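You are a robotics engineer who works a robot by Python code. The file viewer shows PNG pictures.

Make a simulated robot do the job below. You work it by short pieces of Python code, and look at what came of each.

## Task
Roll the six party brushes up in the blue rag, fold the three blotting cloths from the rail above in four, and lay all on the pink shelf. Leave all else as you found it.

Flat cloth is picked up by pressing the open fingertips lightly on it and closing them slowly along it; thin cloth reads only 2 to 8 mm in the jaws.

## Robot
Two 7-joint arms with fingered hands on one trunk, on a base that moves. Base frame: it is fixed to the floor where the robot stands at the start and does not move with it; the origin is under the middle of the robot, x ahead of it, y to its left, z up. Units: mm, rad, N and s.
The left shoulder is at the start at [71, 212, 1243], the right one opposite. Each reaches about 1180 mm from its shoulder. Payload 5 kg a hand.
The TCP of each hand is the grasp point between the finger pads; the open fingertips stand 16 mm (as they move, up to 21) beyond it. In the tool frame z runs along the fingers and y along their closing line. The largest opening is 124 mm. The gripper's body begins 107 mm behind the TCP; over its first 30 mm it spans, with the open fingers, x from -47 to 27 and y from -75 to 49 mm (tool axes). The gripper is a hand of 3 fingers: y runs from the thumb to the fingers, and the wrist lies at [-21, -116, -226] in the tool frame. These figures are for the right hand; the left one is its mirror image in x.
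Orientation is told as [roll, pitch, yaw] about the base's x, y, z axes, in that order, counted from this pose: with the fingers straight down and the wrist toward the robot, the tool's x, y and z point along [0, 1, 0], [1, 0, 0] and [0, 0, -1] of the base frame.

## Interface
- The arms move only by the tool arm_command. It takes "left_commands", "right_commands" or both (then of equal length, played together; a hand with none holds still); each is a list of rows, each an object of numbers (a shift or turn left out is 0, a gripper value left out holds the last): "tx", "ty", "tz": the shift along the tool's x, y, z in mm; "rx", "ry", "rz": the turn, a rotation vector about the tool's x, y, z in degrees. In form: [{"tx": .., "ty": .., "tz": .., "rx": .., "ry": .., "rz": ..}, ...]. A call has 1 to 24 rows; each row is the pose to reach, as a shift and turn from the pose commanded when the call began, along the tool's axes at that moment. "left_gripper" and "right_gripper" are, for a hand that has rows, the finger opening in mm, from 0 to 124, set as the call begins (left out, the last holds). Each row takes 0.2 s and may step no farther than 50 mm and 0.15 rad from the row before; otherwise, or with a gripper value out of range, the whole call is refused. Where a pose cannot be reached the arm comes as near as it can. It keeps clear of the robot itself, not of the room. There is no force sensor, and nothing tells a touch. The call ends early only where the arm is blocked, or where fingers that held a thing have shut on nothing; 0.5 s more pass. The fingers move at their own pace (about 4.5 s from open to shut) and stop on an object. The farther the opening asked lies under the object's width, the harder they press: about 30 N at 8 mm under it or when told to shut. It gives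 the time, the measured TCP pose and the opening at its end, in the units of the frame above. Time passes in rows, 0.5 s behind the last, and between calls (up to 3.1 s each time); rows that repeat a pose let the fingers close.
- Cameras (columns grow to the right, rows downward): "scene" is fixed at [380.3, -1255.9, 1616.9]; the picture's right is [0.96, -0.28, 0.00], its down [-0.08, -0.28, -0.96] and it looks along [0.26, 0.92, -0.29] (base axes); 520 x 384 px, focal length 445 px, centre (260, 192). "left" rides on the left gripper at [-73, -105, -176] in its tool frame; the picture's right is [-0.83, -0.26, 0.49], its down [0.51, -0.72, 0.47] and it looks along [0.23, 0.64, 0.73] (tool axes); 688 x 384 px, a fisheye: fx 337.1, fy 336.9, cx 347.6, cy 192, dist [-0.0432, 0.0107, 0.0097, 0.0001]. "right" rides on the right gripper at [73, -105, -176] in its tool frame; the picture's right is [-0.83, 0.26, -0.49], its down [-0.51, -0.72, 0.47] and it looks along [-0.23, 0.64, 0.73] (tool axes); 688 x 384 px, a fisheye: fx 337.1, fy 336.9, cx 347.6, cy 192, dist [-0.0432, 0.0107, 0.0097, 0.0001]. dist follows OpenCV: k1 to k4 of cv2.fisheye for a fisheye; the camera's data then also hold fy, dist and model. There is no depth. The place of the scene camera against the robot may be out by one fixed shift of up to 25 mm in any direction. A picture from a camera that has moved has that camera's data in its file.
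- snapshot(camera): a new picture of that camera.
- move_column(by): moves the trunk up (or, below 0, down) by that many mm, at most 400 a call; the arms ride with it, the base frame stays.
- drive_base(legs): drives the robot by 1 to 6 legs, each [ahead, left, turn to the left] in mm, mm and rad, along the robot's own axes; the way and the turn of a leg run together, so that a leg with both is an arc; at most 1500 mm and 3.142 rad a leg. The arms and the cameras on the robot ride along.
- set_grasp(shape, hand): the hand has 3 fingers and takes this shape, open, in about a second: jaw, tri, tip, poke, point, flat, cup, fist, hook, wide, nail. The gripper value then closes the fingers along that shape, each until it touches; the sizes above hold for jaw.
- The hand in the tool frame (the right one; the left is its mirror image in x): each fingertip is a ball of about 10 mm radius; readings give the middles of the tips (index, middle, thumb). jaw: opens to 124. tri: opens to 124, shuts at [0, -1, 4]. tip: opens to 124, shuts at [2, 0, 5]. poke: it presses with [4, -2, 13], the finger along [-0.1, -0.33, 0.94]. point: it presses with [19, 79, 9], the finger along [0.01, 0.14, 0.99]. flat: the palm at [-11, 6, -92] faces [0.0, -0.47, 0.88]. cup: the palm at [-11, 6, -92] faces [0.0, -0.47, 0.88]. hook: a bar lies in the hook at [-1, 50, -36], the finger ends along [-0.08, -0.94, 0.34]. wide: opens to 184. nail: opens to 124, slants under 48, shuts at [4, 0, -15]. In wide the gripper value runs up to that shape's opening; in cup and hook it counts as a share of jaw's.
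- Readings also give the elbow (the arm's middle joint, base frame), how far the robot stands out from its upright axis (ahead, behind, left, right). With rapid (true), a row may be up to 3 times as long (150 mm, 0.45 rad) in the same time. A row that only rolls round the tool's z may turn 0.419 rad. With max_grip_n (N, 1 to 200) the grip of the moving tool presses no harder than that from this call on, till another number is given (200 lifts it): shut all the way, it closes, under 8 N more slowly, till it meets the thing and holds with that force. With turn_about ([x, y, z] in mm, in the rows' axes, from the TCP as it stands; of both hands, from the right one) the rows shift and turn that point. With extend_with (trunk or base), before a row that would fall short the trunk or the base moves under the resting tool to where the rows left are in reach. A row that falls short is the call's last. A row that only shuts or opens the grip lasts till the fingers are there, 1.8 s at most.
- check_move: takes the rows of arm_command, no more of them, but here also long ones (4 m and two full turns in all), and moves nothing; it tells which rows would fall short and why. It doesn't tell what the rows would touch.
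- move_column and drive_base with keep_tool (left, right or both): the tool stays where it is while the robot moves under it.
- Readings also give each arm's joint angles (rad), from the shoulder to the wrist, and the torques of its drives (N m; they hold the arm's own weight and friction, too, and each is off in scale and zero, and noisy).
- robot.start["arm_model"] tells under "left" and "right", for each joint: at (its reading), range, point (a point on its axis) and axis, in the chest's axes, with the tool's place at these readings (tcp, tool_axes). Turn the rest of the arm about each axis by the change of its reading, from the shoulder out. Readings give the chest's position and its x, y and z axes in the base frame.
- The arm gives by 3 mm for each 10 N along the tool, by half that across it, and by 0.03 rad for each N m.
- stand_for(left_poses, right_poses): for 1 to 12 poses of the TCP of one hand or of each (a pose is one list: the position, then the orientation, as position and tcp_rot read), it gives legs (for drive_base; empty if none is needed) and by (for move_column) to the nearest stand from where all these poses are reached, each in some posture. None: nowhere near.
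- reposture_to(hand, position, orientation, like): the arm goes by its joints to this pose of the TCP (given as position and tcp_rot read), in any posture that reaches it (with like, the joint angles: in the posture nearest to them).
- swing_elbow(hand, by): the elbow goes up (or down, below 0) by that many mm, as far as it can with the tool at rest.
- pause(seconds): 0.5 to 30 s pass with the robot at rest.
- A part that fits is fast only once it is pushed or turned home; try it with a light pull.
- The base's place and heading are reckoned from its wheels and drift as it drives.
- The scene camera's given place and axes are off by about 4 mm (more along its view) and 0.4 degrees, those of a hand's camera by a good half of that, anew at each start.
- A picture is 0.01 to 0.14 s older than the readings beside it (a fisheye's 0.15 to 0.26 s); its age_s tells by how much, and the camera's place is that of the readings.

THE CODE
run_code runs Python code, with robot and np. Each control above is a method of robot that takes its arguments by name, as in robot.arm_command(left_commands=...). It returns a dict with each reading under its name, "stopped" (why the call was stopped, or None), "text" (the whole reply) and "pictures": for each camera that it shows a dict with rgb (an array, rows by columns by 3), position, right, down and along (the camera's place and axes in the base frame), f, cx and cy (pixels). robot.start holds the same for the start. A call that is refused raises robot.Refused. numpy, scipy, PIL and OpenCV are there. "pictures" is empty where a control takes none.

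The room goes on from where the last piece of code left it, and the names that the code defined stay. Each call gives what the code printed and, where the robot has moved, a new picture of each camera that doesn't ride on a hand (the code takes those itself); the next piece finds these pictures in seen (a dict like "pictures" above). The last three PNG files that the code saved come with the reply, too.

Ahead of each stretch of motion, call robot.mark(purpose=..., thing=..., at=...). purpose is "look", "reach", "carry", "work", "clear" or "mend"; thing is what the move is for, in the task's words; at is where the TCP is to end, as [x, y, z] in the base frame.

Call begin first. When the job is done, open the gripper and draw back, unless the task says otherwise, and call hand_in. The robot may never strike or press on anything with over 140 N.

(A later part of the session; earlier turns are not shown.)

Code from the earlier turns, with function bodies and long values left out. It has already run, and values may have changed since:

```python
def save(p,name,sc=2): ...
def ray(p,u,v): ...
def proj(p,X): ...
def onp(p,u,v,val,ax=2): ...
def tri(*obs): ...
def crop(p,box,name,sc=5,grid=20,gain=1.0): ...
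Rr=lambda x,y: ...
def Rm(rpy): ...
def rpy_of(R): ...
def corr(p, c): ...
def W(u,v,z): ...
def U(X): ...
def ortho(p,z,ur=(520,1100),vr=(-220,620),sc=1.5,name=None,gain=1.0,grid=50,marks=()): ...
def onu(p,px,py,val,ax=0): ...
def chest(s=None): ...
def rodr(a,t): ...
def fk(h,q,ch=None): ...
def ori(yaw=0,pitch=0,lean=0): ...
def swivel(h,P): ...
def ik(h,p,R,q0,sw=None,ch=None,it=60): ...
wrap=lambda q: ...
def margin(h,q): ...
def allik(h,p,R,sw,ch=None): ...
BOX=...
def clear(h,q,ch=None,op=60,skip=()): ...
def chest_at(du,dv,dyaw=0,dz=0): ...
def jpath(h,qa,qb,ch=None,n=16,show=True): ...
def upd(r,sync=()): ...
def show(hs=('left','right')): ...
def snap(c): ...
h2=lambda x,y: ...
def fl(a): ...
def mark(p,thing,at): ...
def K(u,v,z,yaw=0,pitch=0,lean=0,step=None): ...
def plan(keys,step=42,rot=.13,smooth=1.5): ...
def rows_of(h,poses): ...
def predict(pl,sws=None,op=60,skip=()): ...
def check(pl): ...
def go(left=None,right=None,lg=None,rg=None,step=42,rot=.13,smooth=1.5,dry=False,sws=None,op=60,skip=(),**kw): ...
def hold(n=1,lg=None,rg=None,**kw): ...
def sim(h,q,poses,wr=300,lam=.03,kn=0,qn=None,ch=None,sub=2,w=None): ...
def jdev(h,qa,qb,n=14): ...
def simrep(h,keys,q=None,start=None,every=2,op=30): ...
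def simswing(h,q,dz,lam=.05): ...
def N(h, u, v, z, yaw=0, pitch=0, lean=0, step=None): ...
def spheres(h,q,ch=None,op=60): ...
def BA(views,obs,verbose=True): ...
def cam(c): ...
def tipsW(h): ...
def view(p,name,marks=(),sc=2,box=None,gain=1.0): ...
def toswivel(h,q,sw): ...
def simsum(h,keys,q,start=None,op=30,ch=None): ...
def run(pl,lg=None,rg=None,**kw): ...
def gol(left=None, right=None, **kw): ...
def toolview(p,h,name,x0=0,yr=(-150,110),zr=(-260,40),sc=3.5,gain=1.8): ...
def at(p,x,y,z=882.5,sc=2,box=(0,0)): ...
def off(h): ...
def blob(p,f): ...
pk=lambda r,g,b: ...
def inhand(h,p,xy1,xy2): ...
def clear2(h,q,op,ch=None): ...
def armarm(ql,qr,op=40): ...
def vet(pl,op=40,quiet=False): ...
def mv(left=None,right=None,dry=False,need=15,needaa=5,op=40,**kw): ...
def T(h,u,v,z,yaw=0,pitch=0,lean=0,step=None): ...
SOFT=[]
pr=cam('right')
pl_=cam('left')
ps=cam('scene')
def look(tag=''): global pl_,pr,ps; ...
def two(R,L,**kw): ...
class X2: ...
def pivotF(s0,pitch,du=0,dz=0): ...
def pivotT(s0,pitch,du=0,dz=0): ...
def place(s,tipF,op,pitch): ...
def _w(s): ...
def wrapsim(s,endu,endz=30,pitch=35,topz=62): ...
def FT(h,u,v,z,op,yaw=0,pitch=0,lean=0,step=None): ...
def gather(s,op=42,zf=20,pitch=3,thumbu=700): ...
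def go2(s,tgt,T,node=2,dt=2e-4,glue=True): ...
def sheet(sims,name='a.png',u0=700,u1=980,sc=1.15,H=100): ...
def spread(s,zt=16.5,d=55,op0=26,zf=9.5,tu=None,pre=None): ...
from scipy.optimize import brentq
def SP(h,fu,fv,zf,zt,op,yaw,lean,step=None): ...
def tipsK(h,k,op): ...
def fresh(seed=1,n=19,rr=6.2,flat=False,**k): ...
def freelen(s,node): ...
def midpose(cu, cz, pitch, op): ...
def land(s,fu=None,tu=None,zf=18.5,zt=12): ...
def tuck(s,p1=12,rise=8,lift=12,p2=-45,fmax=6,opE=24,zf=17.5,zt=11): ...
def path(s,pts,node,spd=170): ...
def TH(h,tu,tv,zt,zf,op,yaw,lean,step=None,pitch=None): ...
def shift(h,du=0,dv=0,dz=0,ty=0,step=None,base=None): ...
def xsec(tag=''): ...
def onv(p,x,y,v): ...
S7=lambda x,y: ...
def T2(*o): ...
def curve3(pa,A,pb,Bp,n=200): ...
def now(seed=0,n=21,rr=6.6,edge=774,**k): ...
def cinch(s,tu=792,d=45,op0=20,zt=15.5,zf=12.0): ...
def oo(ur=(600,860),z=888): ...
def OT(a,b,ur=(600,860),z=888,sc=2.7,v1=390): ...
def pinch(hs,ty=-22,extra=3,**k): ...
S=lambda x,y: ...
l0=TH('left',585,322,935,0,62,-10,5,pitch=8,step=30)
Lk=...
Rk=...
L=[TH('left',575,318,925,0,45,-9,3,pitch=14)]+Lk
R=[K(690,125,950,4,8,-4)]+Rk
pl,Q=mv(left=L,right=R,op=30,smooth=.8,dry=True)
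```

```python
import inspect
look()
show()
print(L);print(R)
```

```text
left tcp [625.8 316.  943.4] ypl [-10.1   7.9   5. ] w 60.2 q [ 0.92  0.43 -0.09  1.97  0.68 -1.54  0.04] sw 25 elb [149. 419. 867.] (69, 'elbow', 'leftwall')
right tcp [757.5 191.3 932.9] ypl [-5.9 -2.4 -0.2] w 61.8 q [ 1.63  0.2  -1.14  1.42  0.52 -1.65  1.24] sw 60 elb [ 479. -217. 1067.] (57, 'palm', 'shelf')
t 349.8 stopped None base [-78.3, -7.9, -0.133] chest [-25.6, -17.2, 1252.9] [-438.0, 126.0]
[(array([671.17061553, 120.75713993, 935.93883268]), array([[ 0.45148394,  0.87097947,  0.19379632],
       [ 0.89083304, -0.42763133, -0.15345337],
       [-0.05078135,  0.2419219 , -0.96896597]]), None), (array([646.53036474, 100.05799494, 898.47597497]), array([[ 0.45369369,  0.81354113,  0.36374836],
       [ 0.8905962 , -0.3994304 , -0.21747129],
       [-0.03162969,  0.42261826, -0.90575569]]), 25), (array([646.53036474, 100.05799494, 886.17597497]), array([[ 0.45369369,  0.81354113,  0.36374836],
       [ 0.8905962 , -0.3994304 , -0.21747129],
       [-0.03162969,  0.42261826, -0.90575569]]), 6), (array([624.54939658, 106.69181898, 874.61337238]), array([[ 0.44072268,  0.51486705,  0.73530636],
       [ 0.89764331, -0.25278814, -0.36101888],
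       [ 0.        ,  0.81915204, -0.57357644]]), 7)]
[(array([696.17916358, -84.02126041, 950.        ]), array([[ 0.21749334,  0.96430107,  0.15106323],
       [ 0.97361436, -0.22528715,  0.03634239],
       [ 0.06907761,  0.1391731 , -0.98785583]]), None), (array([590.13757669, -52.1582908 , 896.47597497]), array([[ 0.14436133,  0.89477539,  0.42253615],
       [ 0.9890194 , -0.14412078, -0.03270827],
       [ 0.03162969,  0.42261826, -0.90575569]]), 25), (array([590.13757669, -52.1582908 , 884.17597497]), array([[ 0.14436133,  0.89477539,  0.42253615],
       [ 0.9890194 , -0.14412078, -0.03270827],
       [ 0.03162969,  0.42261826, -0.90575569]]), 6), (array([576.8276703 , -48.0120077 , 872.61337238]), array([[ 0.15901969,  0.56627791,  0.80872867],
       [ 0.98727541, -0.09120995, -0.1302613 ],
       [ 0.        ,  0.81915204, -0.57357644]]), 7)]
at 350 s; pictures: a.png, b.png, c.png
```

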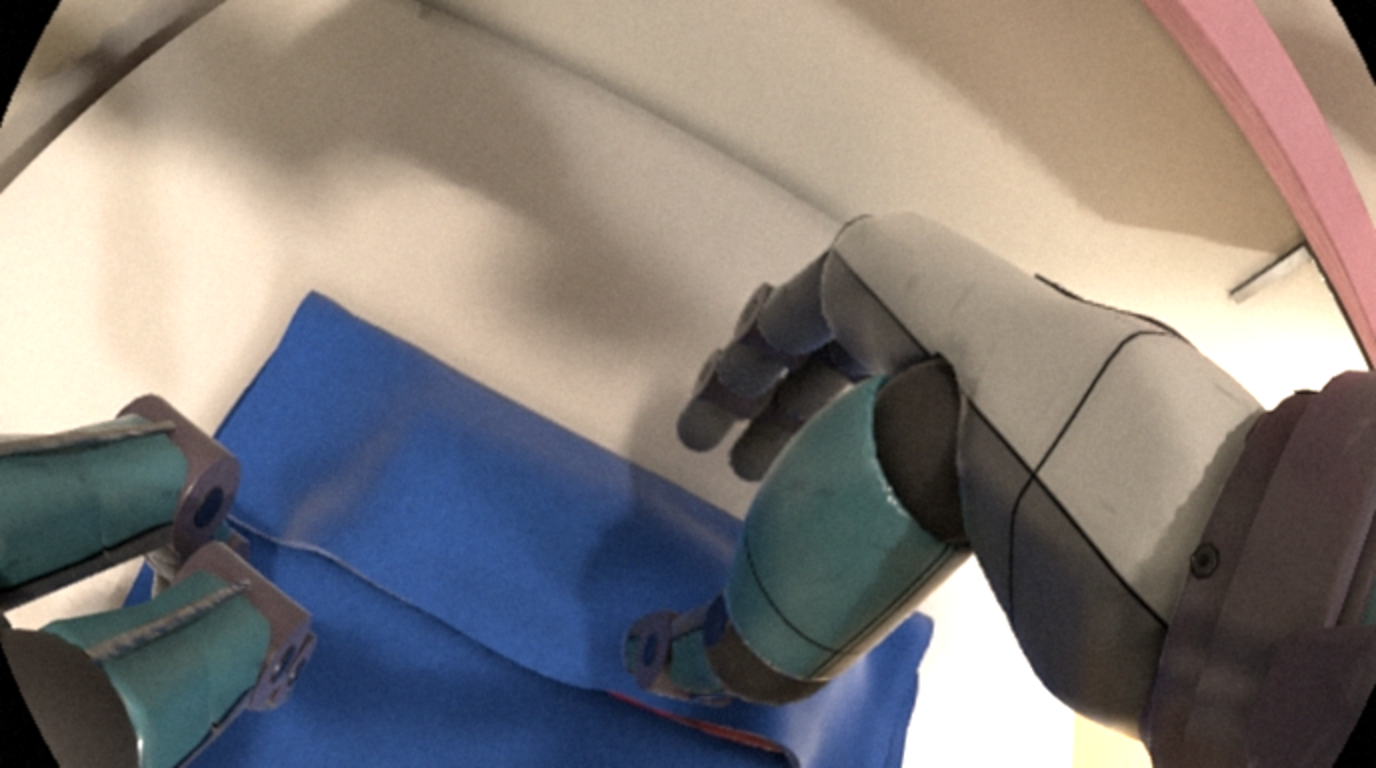

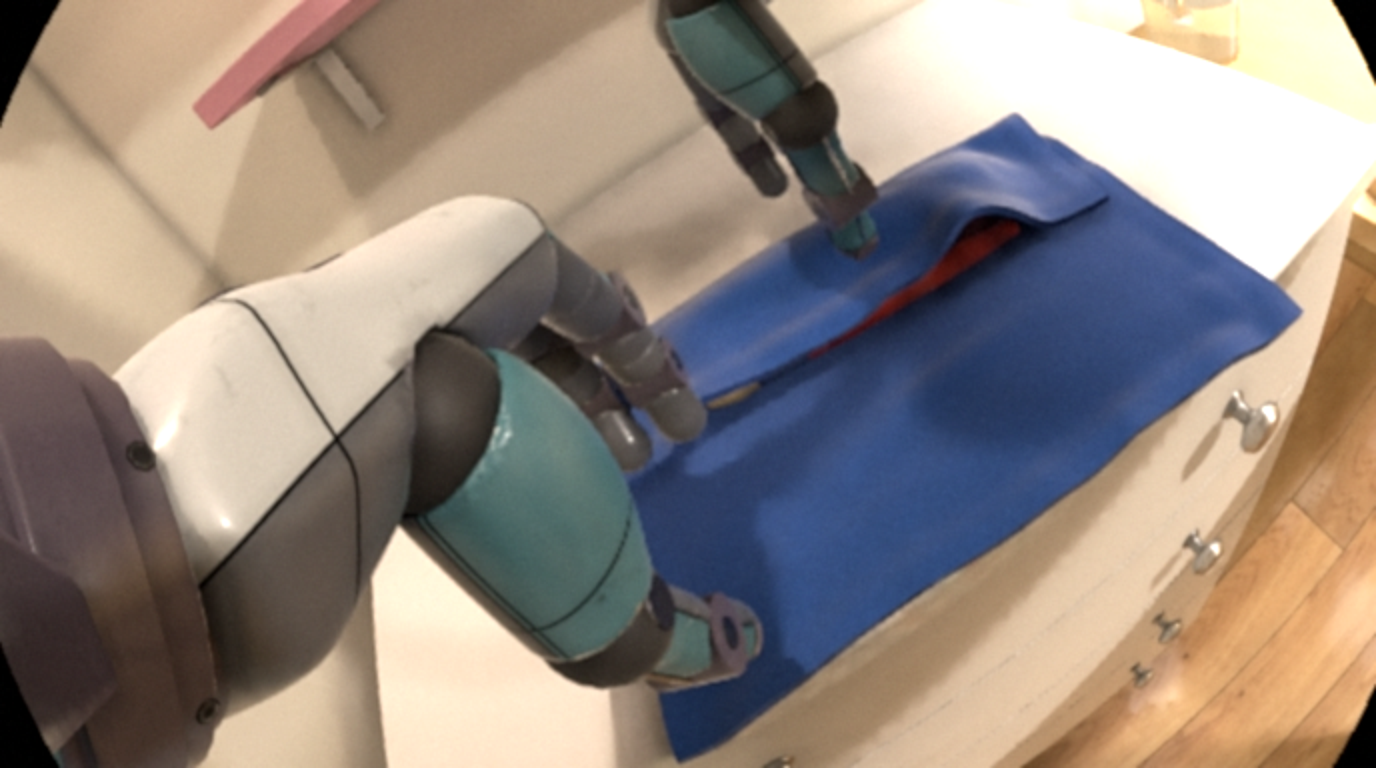

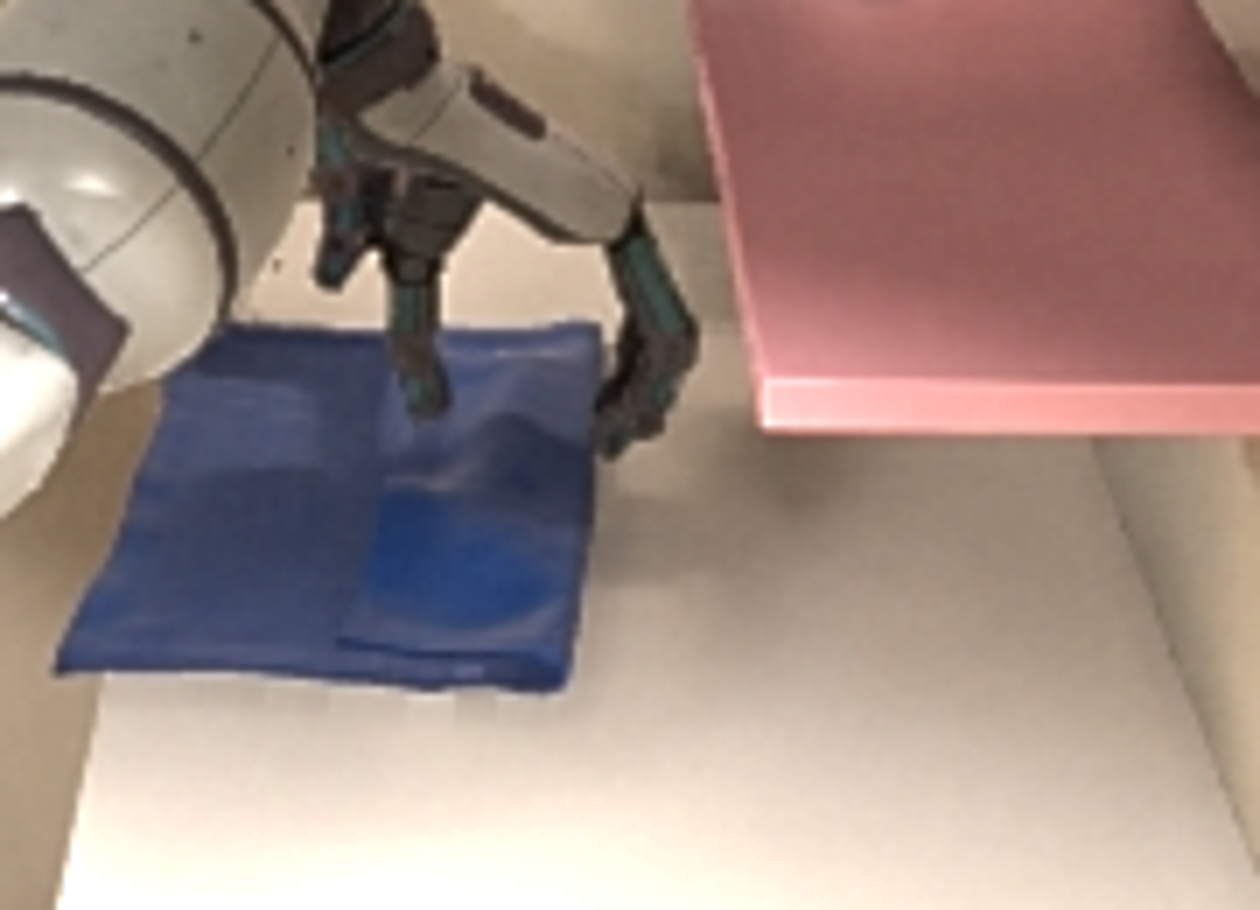

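```python
for nm,(x,y) in dict(k1=(1262/2,420/2),k1base=(1236/2,406/2),k2=(1208/2,552/2),kL=(780/2,764/2)).items():
    print(nm,[np.round(onu(pl_,x,y,u),0) for u in (557,565,584)])
print(Lk,Rk)
for h,ks in(('left',L),('right',R)):
    for k in ks: print(h,np.round(tipsK(h,k,30),0).tolist())
pl,Q=mv(left=L,right=R,op=30,smooth=.8,dry=True)
print(BOX,SOFT)
```

```text
k1 [array([557.,  82., 831.]), array([565.,  59., 800.]), array([584.,   4., 724.])]
k1base [array([557., 121., 881.]), array([565., 102., 855.]), array([584.,  58., 793.])]
k2 [array([557.,  84., 685.]), array([565.,  61., 636.]), array([584.,   7., 521.])]
kL [array([557., 339., 882.]), array([565., 346., 856.]), array([584., 361., 795.])]
[(array([646.53036474, 100.05799494, 898.47597497]), array([[ 0.45369369,  0.81354113,  0.36374836],
       [ 0.8905962 , -0.3994304 , -0.21747129],
       [-0.03162969,  0.42261826, -0.90575569]]), 25), (array([646.53036474, 100.05799494, 886.17597497]), array([[ 0.45369369,  0.81354113,  0.36374836],
       [ 0.8905962 , -0.3994304 , -0.21747129],
       [-0.03162969,  0.42261826, -0.90575569]]), 6), (array([624.54939658, 106.69181898, 874.61337238]), array([[ 0.44072268,  0.51486705,  0.73530636],
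       [ 0.89764331, -0.25278814, -0.36101888],
       [ 0.        ,  0.81915204, -0.57357644]]), 7)] [(array([590.13757669, -52.1582908 , 896.47597497]), array([[ 0.14436133,  0.89477539,  0.42253615],
       [ 0.9890194 , -0.14412078, -0.03270827],
       [ 0.03162969,  0.42261826, -0.90575569]]), 25), (array([590.13757669, -52.1582908 , 884.17597497]), array([[ 0.14436133,  0.89477539,  0.42253615],
       [ 0.9890194 , -0.14412078, -0.03270827],
       [ 0.03162969,  0.42261826, -0.90575569]]), 6), (array([576.8276703 , -48.0120077 , 872.61337238]), array([[ 0.15901969,  0.56627791,  0.80872867],
       [ 0.98727541, -0.09120995, -0.1302613 ],
       [ 0.        ,  0.81915204, -0.57357644]]), 7)]
left [[629.0, 301.0, 937.0], [633.0, 325.0, 936.0], [582.0, 317.0, 927.0]]
left [[611.0, 274.0, 904.0], [615.0, 298.0, 904.0], [567.0, 290.0, 885.0]]
left [[611.0, 274.0, 892.0], [615.0, 298.0, 891.0], [567.0, 290.0, 873.0]]
left [[582.0, 275.0, 892.0], [586.0, 299.0, 892.0], [554.0, 288.0, 852.0]]
right [[714.0, 136.0, 949.0], [716.0, 111.0, 947.0], [665.0, 124.0, 943.0]]
right [[602.0, 136.0, 902.0], [606.0, 112.0, 902.0], [558.0, 121.0, 883.0]]
right [[602.0, 136.0, 890.0], [606.0, 112.0, 889.0], [558.0, 121.0, 871.0]]
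right [[582.0, 135.0, 890.0], [586.0, 111.0, 890.0], [554.0, 122.0, 850.0]]
 vet 15 rows {'left': ((70, 'elbow', 'leftwall', 0), 'marg', (0.35, 4), 'sw', 29, 'err', 0), 'right': ((67, 'palm', 'shelf', 0), 'marg', (0.36, 4), 'sw', 69, 'err', 0)} arms (22, 'cam', 'cam', 14)
 check: every row is in reach
left fingertips at the last pose, as now bent (base frame): [[645.0, 87.0, 905.0], [656.0, 109.0, 906.0], [605.0, 116.0, 839.0]]
right fingertips at the last pose, as now bent (base frame): [[606.0, -43.0, 903.0], [602.0, -67.0, 903.0], [556.0, -44.0, 837.0]]
{'back': ([1037, -2000, 0], [1200, 2000, 2500]), 'leftwall': ([-2000, 586, 0], [2000, 800, 2500]), 'table': ([560, -127, 0], [1037, 533, 877.0]), 'shelf': ([827, -204, 1124], [1037, 414, 1145]), 'rail': ([722, -266, 1325], [775, 586, 1490]), 'brR': ([747, -258, 1470], [1037, -246, 1484]), 'brL': ([747, 564, 1470], [1037, 576, 1484]), 'lamp': ([570, -590, 1335], [870, -265, 1440]), 'lamp2': ([680, -430, 1420], [1037, -330, 1560]), 'desk': ([200, -1400, 0], [1000, -205, 745]), 'carafe': ([820, -440, 740], [960, -280, 990])} []
at 350 s; pictures: scene
```

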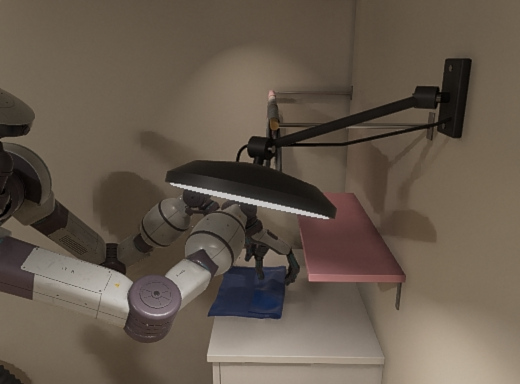

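```python
mark('reach','blue rag (near edge)',(570,205,873))
mv(left=L,right=R,op=30,smooth=.8,lg=30,rg=30)
look();show();print(tipsW('left'),tipsW('right'))
```

```text
vet 15 rows {'left': ((70, 'elbow', 'leftwall', 0), 'marg', (0.35, 4), 'sw', 29, 'err', 0), 'right': ((67, 'palm', 'shelf', 0), 'marg', (0.36, 4), 'sw', 69, 'err', 0)} arms (22, 'cam', 'cam', 14)
left tcp [565.7 286.8 875.2] ypl [-9.1 55.1 -0. ] w 29.9 q [ 0.29  0.4  -0.03  2.11  0.73 -0.29 -0.3 ] sw 30 elb [-109.  363.  803.] (48, 'thumb', 'table')
right tcp [565.3 125.  873. ] ypl [ 8.  54.8 -0.1] w 28.6 q [ 1.31  0.49 -1.64  2.07 -0.79 -1.65  1.61] sw 69 elb [ 388. -367.  951.] (47, 'knuckle', 'table')
t 353.2 stopped None base [-78.3, -7.9, -0.133] chest [-25.6, -17.2, 1252.5] [-438.0, 126.0]
[[582.04387907 273.99760975 892.52088716]
 [586.02488002 298.9824734  893.15980782]
 [554.86079369 289.11194783 851.10136696]] [[582.39802519 136.74464778 890.35188419]
 [585.81731582 112.98976288 890.04546179]
 [553.70399499 123.93388515 849.11783283]]
at 353 s; pictures: scene, a.png, b.png, c.png
```

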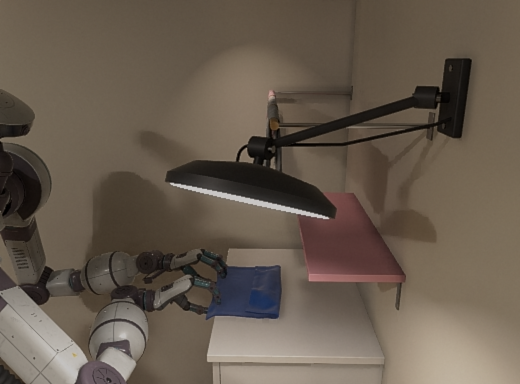

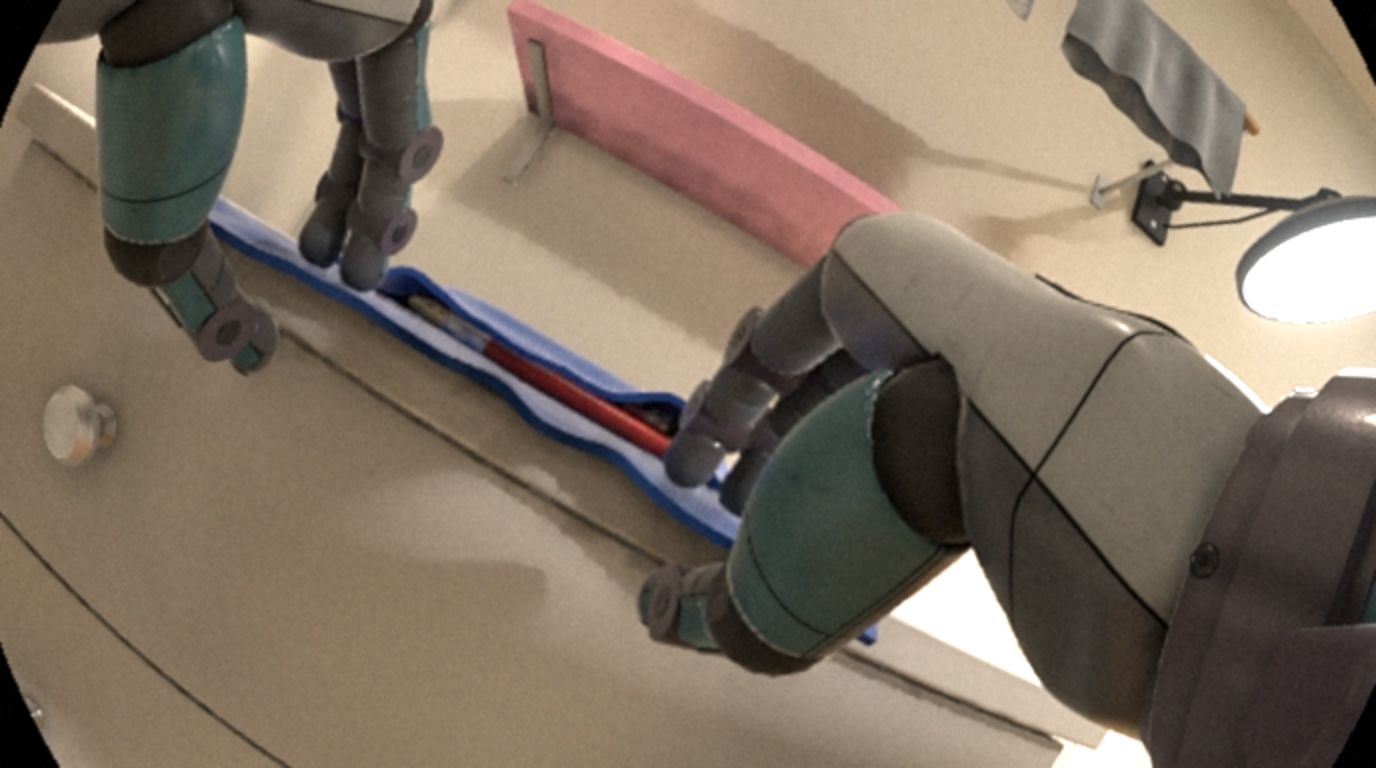

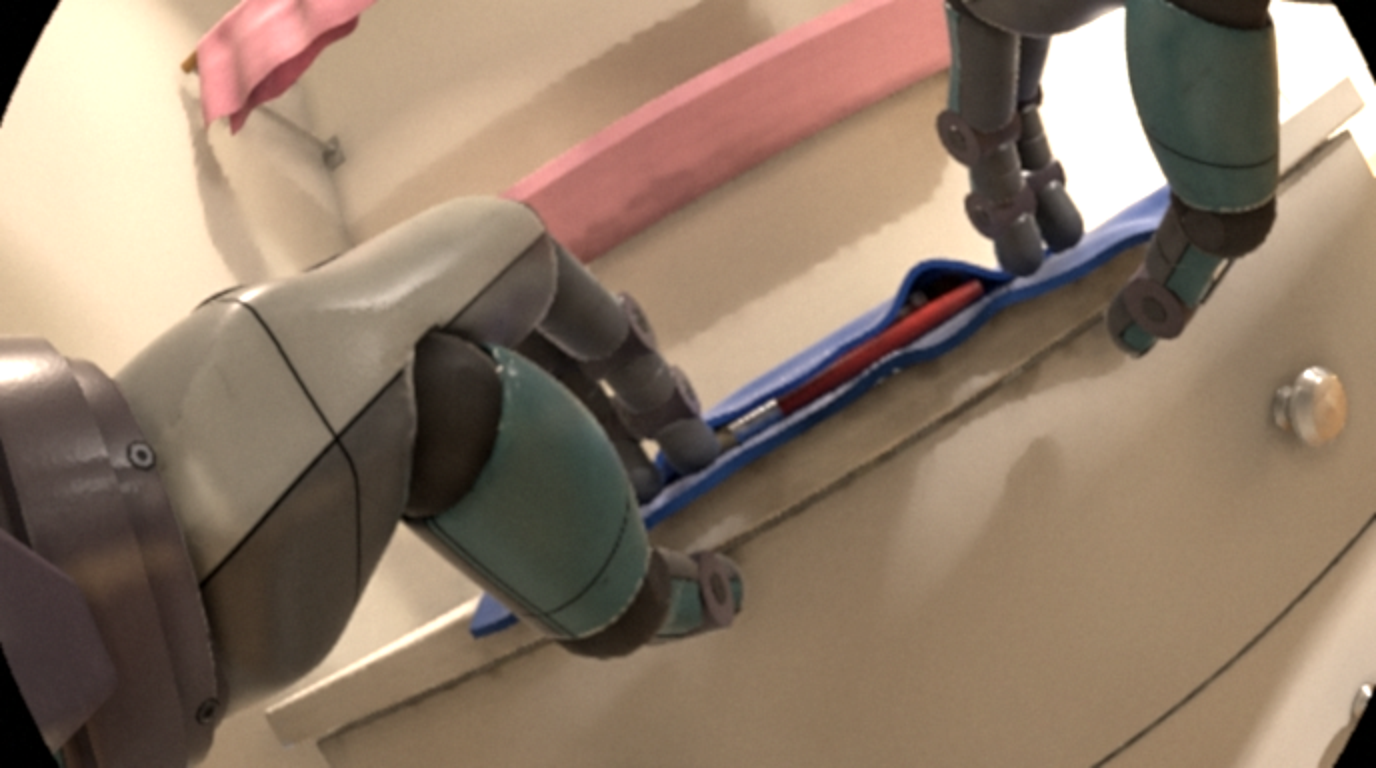

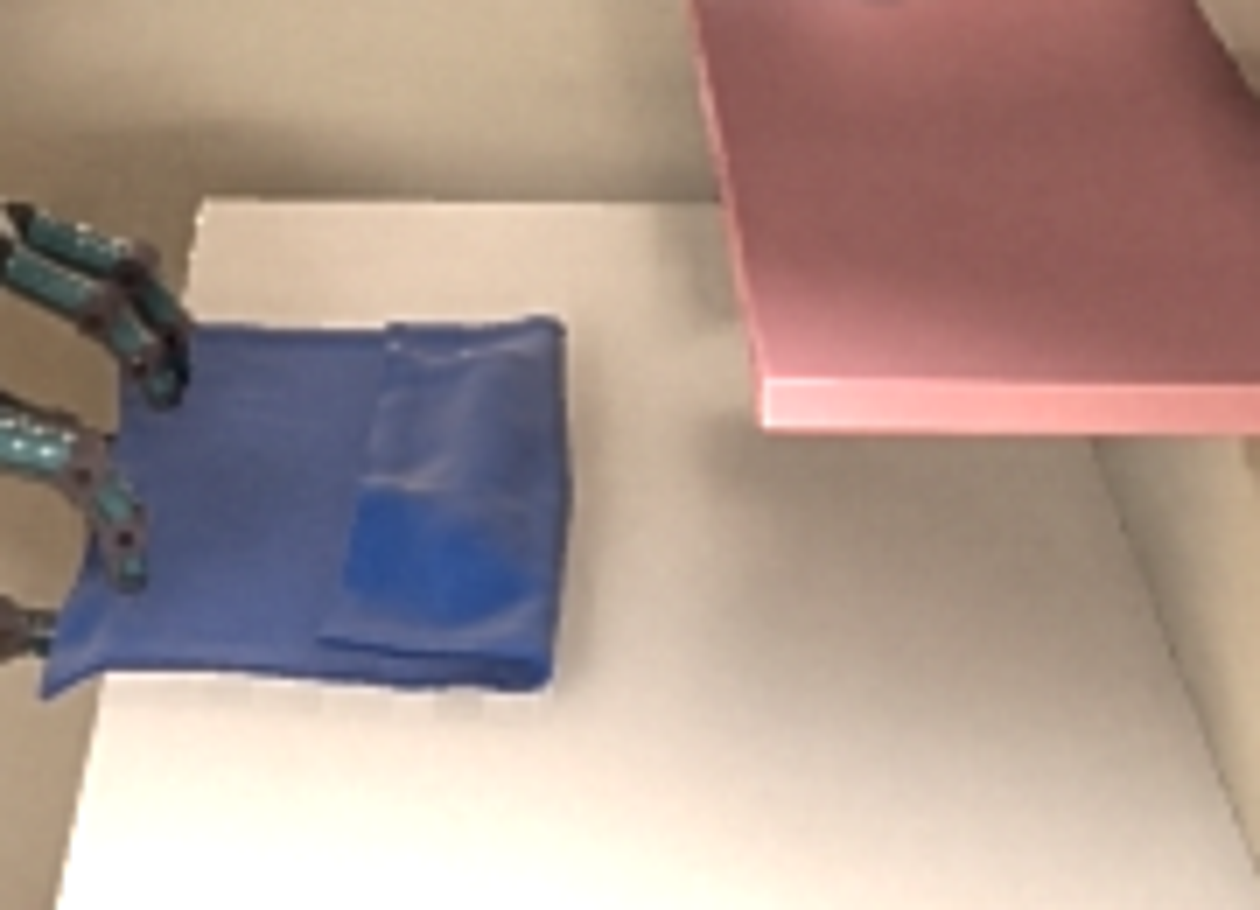

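```python
view(pr,'a.png',sc=4,box=(80,80,420,300),gain=1.5)
view(pl_,'b.png',sc=4,box=(280,80,620,300),gain=1.5)
```

```text
at 353 s; pictures: a.png, b.png
```

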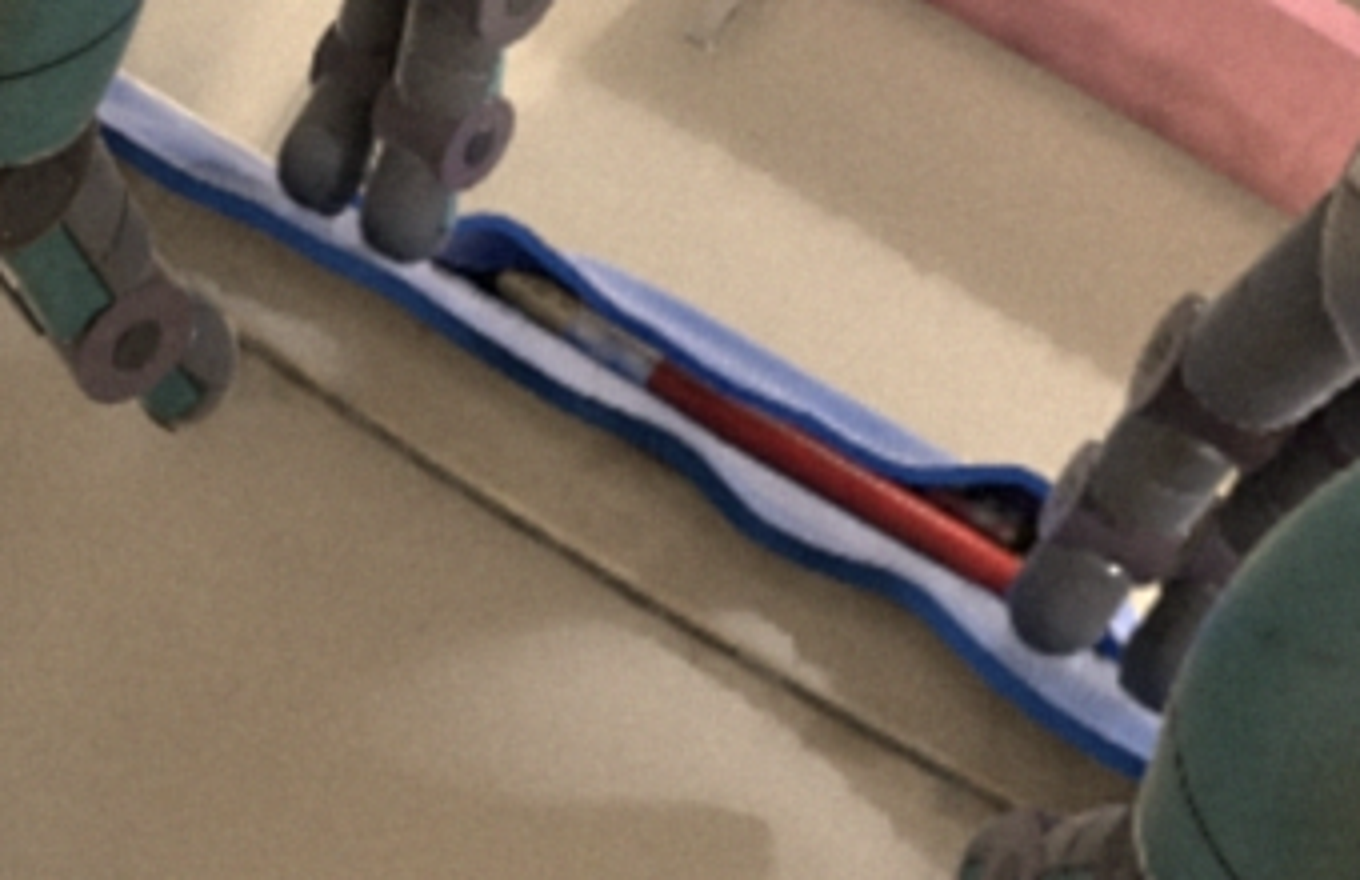

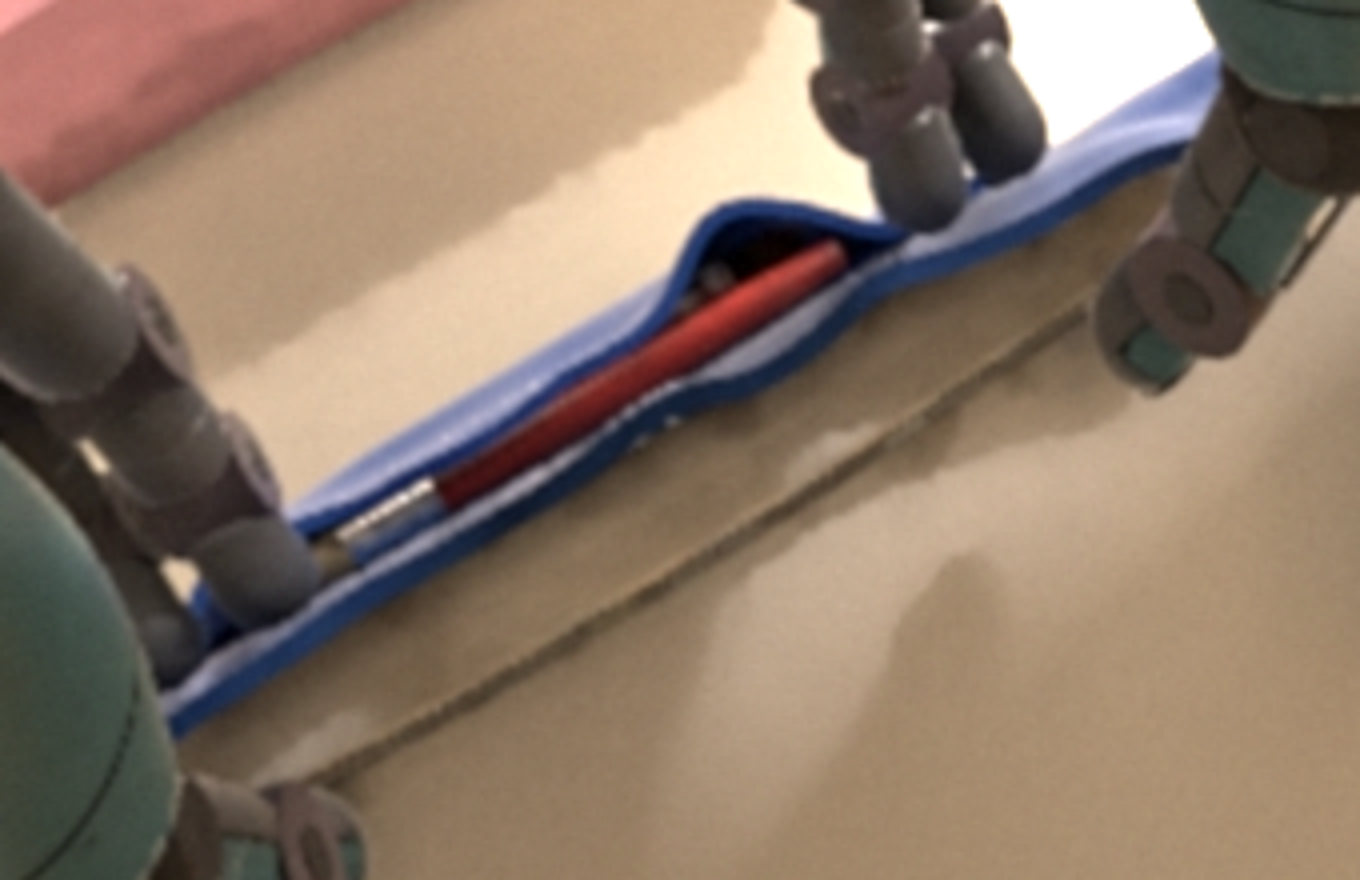

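```python
A4=lambda x,y:(2*(80+x/4),2*(80+y/4))
B4=lambda x,y:(2*(280+x/4),2*(80+y/4))
A=[A4(*p) for p in [(250,213),(320,255),(400,293),(500,360),(600,420),(680,450),(760,530),(880,580),(950,650),(1020,705),(1120,762)]]
B=[B4(*p) for p in [(175,725),(260,665),(400,580),(520,505),(650,420),(740,380),(800,350),(870,285),(950,258),(1050,215),(1130,165),(1185,148)]]
curve3(pr,A,pl_,B)
for x,y in [(42,692),(60,630),(85,560),(118,400),(122,345),(105,672),(195,290),(550,680),(570,490),(562,325),(320,632),(348,560),(388,328)]:
    print((x,y),U(onp(ps,*S7(x,y),880)).round(0))
```

```text
(285.0, 266.5) [451. 227. 886.] 0.0
(320.0, 287.5) [461. 223. 885.] 0.0
(360.0, 306.5) [479. 222. 885.] 0.0
(410.0, 340.0) [492. 213. 884.] 0.0
(460.0, 370.0) [511. 204. 883.] 0.0
(500.0, 385.0) [553. 200. 883.] 0.0
(540.0, 425.0) [497. 180. 883.] 0.0
(600.0, 450.0) [537. 165. 883.] 0.0
(635.0, 485.0) [523. 153. 880.] 0.0
(670.0, 512.5) [504. 145. 880.] 0.0
(720.0, 541.0) [525. 126. 878.] 0.0
(42, 692) [561.  32. 880.]
(60, 630) [562.  79. 880.]
(85, 560) [566. 136. 880.]
(118, 400) [564. 286. 880.]
(122, 345) [559. 345. 880.]
(105, 672) [585.  48. 880.]
(195, 290) [591. 409. 880.]
(550, 680) [769.  45. 880.]
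(570, 490) [782. 202. 880.]
(562, 325) [782. 371. 880.]
(320, 632) [672.  79. 880.]
(348, 560) [682. 138. 880.]
(388, 328) [693. 366. 880.]
at 353 s; pictures: none, as the robot has not moved
```

```python
L1=[TH('left',564,288,858,900,30,-9,0,step=9),TH('left',570,288,857,890.6,30,-9,0,step=7)]
R1=[TH('right',564,123,856,898,30,8,0,step=9),TH('right',570,123,855,888.6,30,8,0,step=7)]
L2=[FT('left',585,286,891.0,3,-9,53,0,step=2.6)]
R2=[FT('right',585,124,889.0,3,8,53,0,step=2.6)]
for h,ks,k2 in(('left',L1,L2),('right',R1,R2)):
    for k in ks: print(h,np.round(tipsK(h,k,30),0).tolist())
    print(h,np.round(tipsK(h,k2[0],3),0).tolist(), U(k2[0][0]-ks[-1][0]).round(1))
pl,Q=mv(left=L1+L2,right=R1+R2,op=30,smooth=.5,dry=True)
```

```text
Traceback (most recent call last):
  File "code204", line 1, in <module>
    L1=[TH('left',564,288,858,900,30,-9,0,step=9),TH('left',570,288,857,890.6,30,-9,0,step=7)]
        ~~^^^^^^^^^^^^^^^^^^^^^^^^^^^^^^^^^^^^^^^
  File "code112", line 3, in TH
    p=pitch if pitch is not None else brentq(lambda p:(ori(yaw,p,lean)@(t-f))[2]-(zt-zf),-40,40);R=ori(yaw,p,lean)
                                      ~~~~~~^^^^^^^^^^^^^^^^^^^^^^^^^^^^^^^^^^^^^^^^^^^^^^^^^^^^
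ValueError: f(a) and f(b) must have different signs
at 353 s; pictures: none, as the robot has not moved
```

```python
def TH(h,tu,tv,zt,zf,op,yaw,lean,step=None,pitch=None):
    m=1 if h=='right' else -1;f=np.array([-3.8*m,op/2+9.5,5.3]);t=np.array([0,-op/2-10.3,3.1])
    p=pitch if pitch is not None else brentq(lambda p:(ori(yaw,p,lean)@(t-f))[2]-(zt-zf),-60,75);R=ori(yaw,p,lean)
    return (W(tu,tv,zt)-R@t,R,step)
L1=[TH('left',564,288,858,900,30,-9,0,step=9),TH('left',570,288,857,890.6,30,-9,0,step=7)]
R1=[TH('right',564,123,856,898,30,8,0,step=9),TH('right',570,123,855,888.6,30,8,0,step=7)]
L2=[FT('left',585,286,891.0,3,-9,53,0,step=2.6)]
R2=[FT('right',585,124,889.0,3,8,53,0,step=2.6)]
for h,ks,k2 in(('left',L1,L2),('right',R1,R2)):
    for k in ks: print(h,np.round(tipsK(h,k,30),0).tolist())
    print(h,np.round(tipsK(h,k2[0],3),0).tolist(), U(k2[0][0]-ks[-1][0]).round(1))
pl,Q=mv(left=L1+L2,right=R1+R2,op=30,smooth=.5,dry=True)
```

```text
left [[589.0, 275.0, 900.0], [593.0, 300.0, 900.0], [564.0, 288.0, 858.0]]
left [[605.0, 274.0, 890.0], [609.0, 298.0, 891.0], [570.0, 288.0, 857.0]]
left [[583.0, 274.0, 891.0], [587.0, 298.0, 891.0], [569.0, 285.0, 874.0]] [-11.8  -1.6   8.3]
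right [[589.0, 135.0, 898.0], [593.0, 111.0, 898.0], [564.0, 123.0, 856.0]]
right [[605.0, 136.0, 888.0], [609.0, 112.0, 889.0], [570.0, 123.0, 855.0]]
right [[583.0, 136.0, 889.0], [587.0, 112.0, 889.0], [569.0, 126.0, 872.0]] [-11.8   1.1   8.3]
 vet 10 rows {'left': ((67, 'palm', 'table', 3), 'marg', (0.38, 4), 'sw', 26, 'err', 0), 'right': ((65, 'palm', 'table', 3), 'marg', (0.36, 6), 'sw', 69, 'err', 0)} arms (18, 'cam', 'cam', 5)
 check: every row is in reach
left fingertips at the last pose, as now bent (base frame): [[645.0, 86.0, 902.0], [657.0, 108.0, 902.0], [621.0, 108.0, 862.0]]
right fingertips at the last pose, as now bent (base frame): [[606.0, -42.0, 900.0], [602.0, -66.0, 900.0], [573.0, -46.0, 860.0]]
at 353 s; pictures: scene
```

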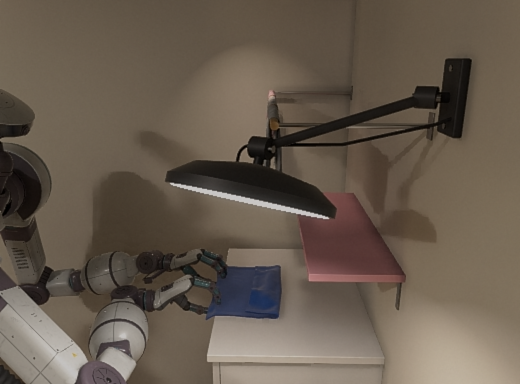

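```python
mark('reach','blue rag (near edge)',(575,205,880))
mv(left=L1,right=R1,op=30,smooth=.5,lg=30,rg=30)
pl=plan({'left':L2,'right':R2},smooth=.3)
for h in pl: pl[h]+=[pl[h][-1]]*1
run(pl,lg=0,rg=0,max_grip_n=20)
look();show();print(tipsW('left'),tipsW('right'))
```

```text
vet 4 rows {'left': ((67, 'palm', 'table', 3), 'marg', (0.38, 4), 'sw', 22, 'err', 0), 'right': ((65, 'palm', 'table', 3), 'marg', (0.36, 6), 'sw', 69, 'err', 0)} arms (19, 'cam', 'cam', 3)
 off left [-0.   0.9  3.5]
left tcp [573.7 284.8 888.8] ypl [-9.1 53.3 -0.4] w 4.4 q [ 0.33  0.35  0.    2.13  0.7  -0.4  -0.3 ] sw 25 elb [-90. 343. 793.] (41, 'thumb', 'table')
right tcp [573.3 126.  884.8] ypl [ 8.3 53.1  0.4] w 0.0 q [ 1.33  0.49 -1.61  2.08 -0.73 -1.64  1.58] sw 69 elb [ 393. -367.  957.] (39, 'thumb', 'table')
t 356.7 stopped None base [-78.3, -7.9, -0.133] chest [-26.1, -17.4, 1252.8] [-438.0, 126.0]
[[581.20530453 275.76905216 892.19122138]
 [584.3281458  298.46346354 891.08598172]
 [567.61707527 285.22942914 877.12100928]] [[585.38517975 135.46852772 892.58382527]
 [586.47079905 111.37233052 889.64533735]
 [571.58474529 126.28602706 875.69804159]]
at 357 s; pictures: scene, a.png, b.png, c.png
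```

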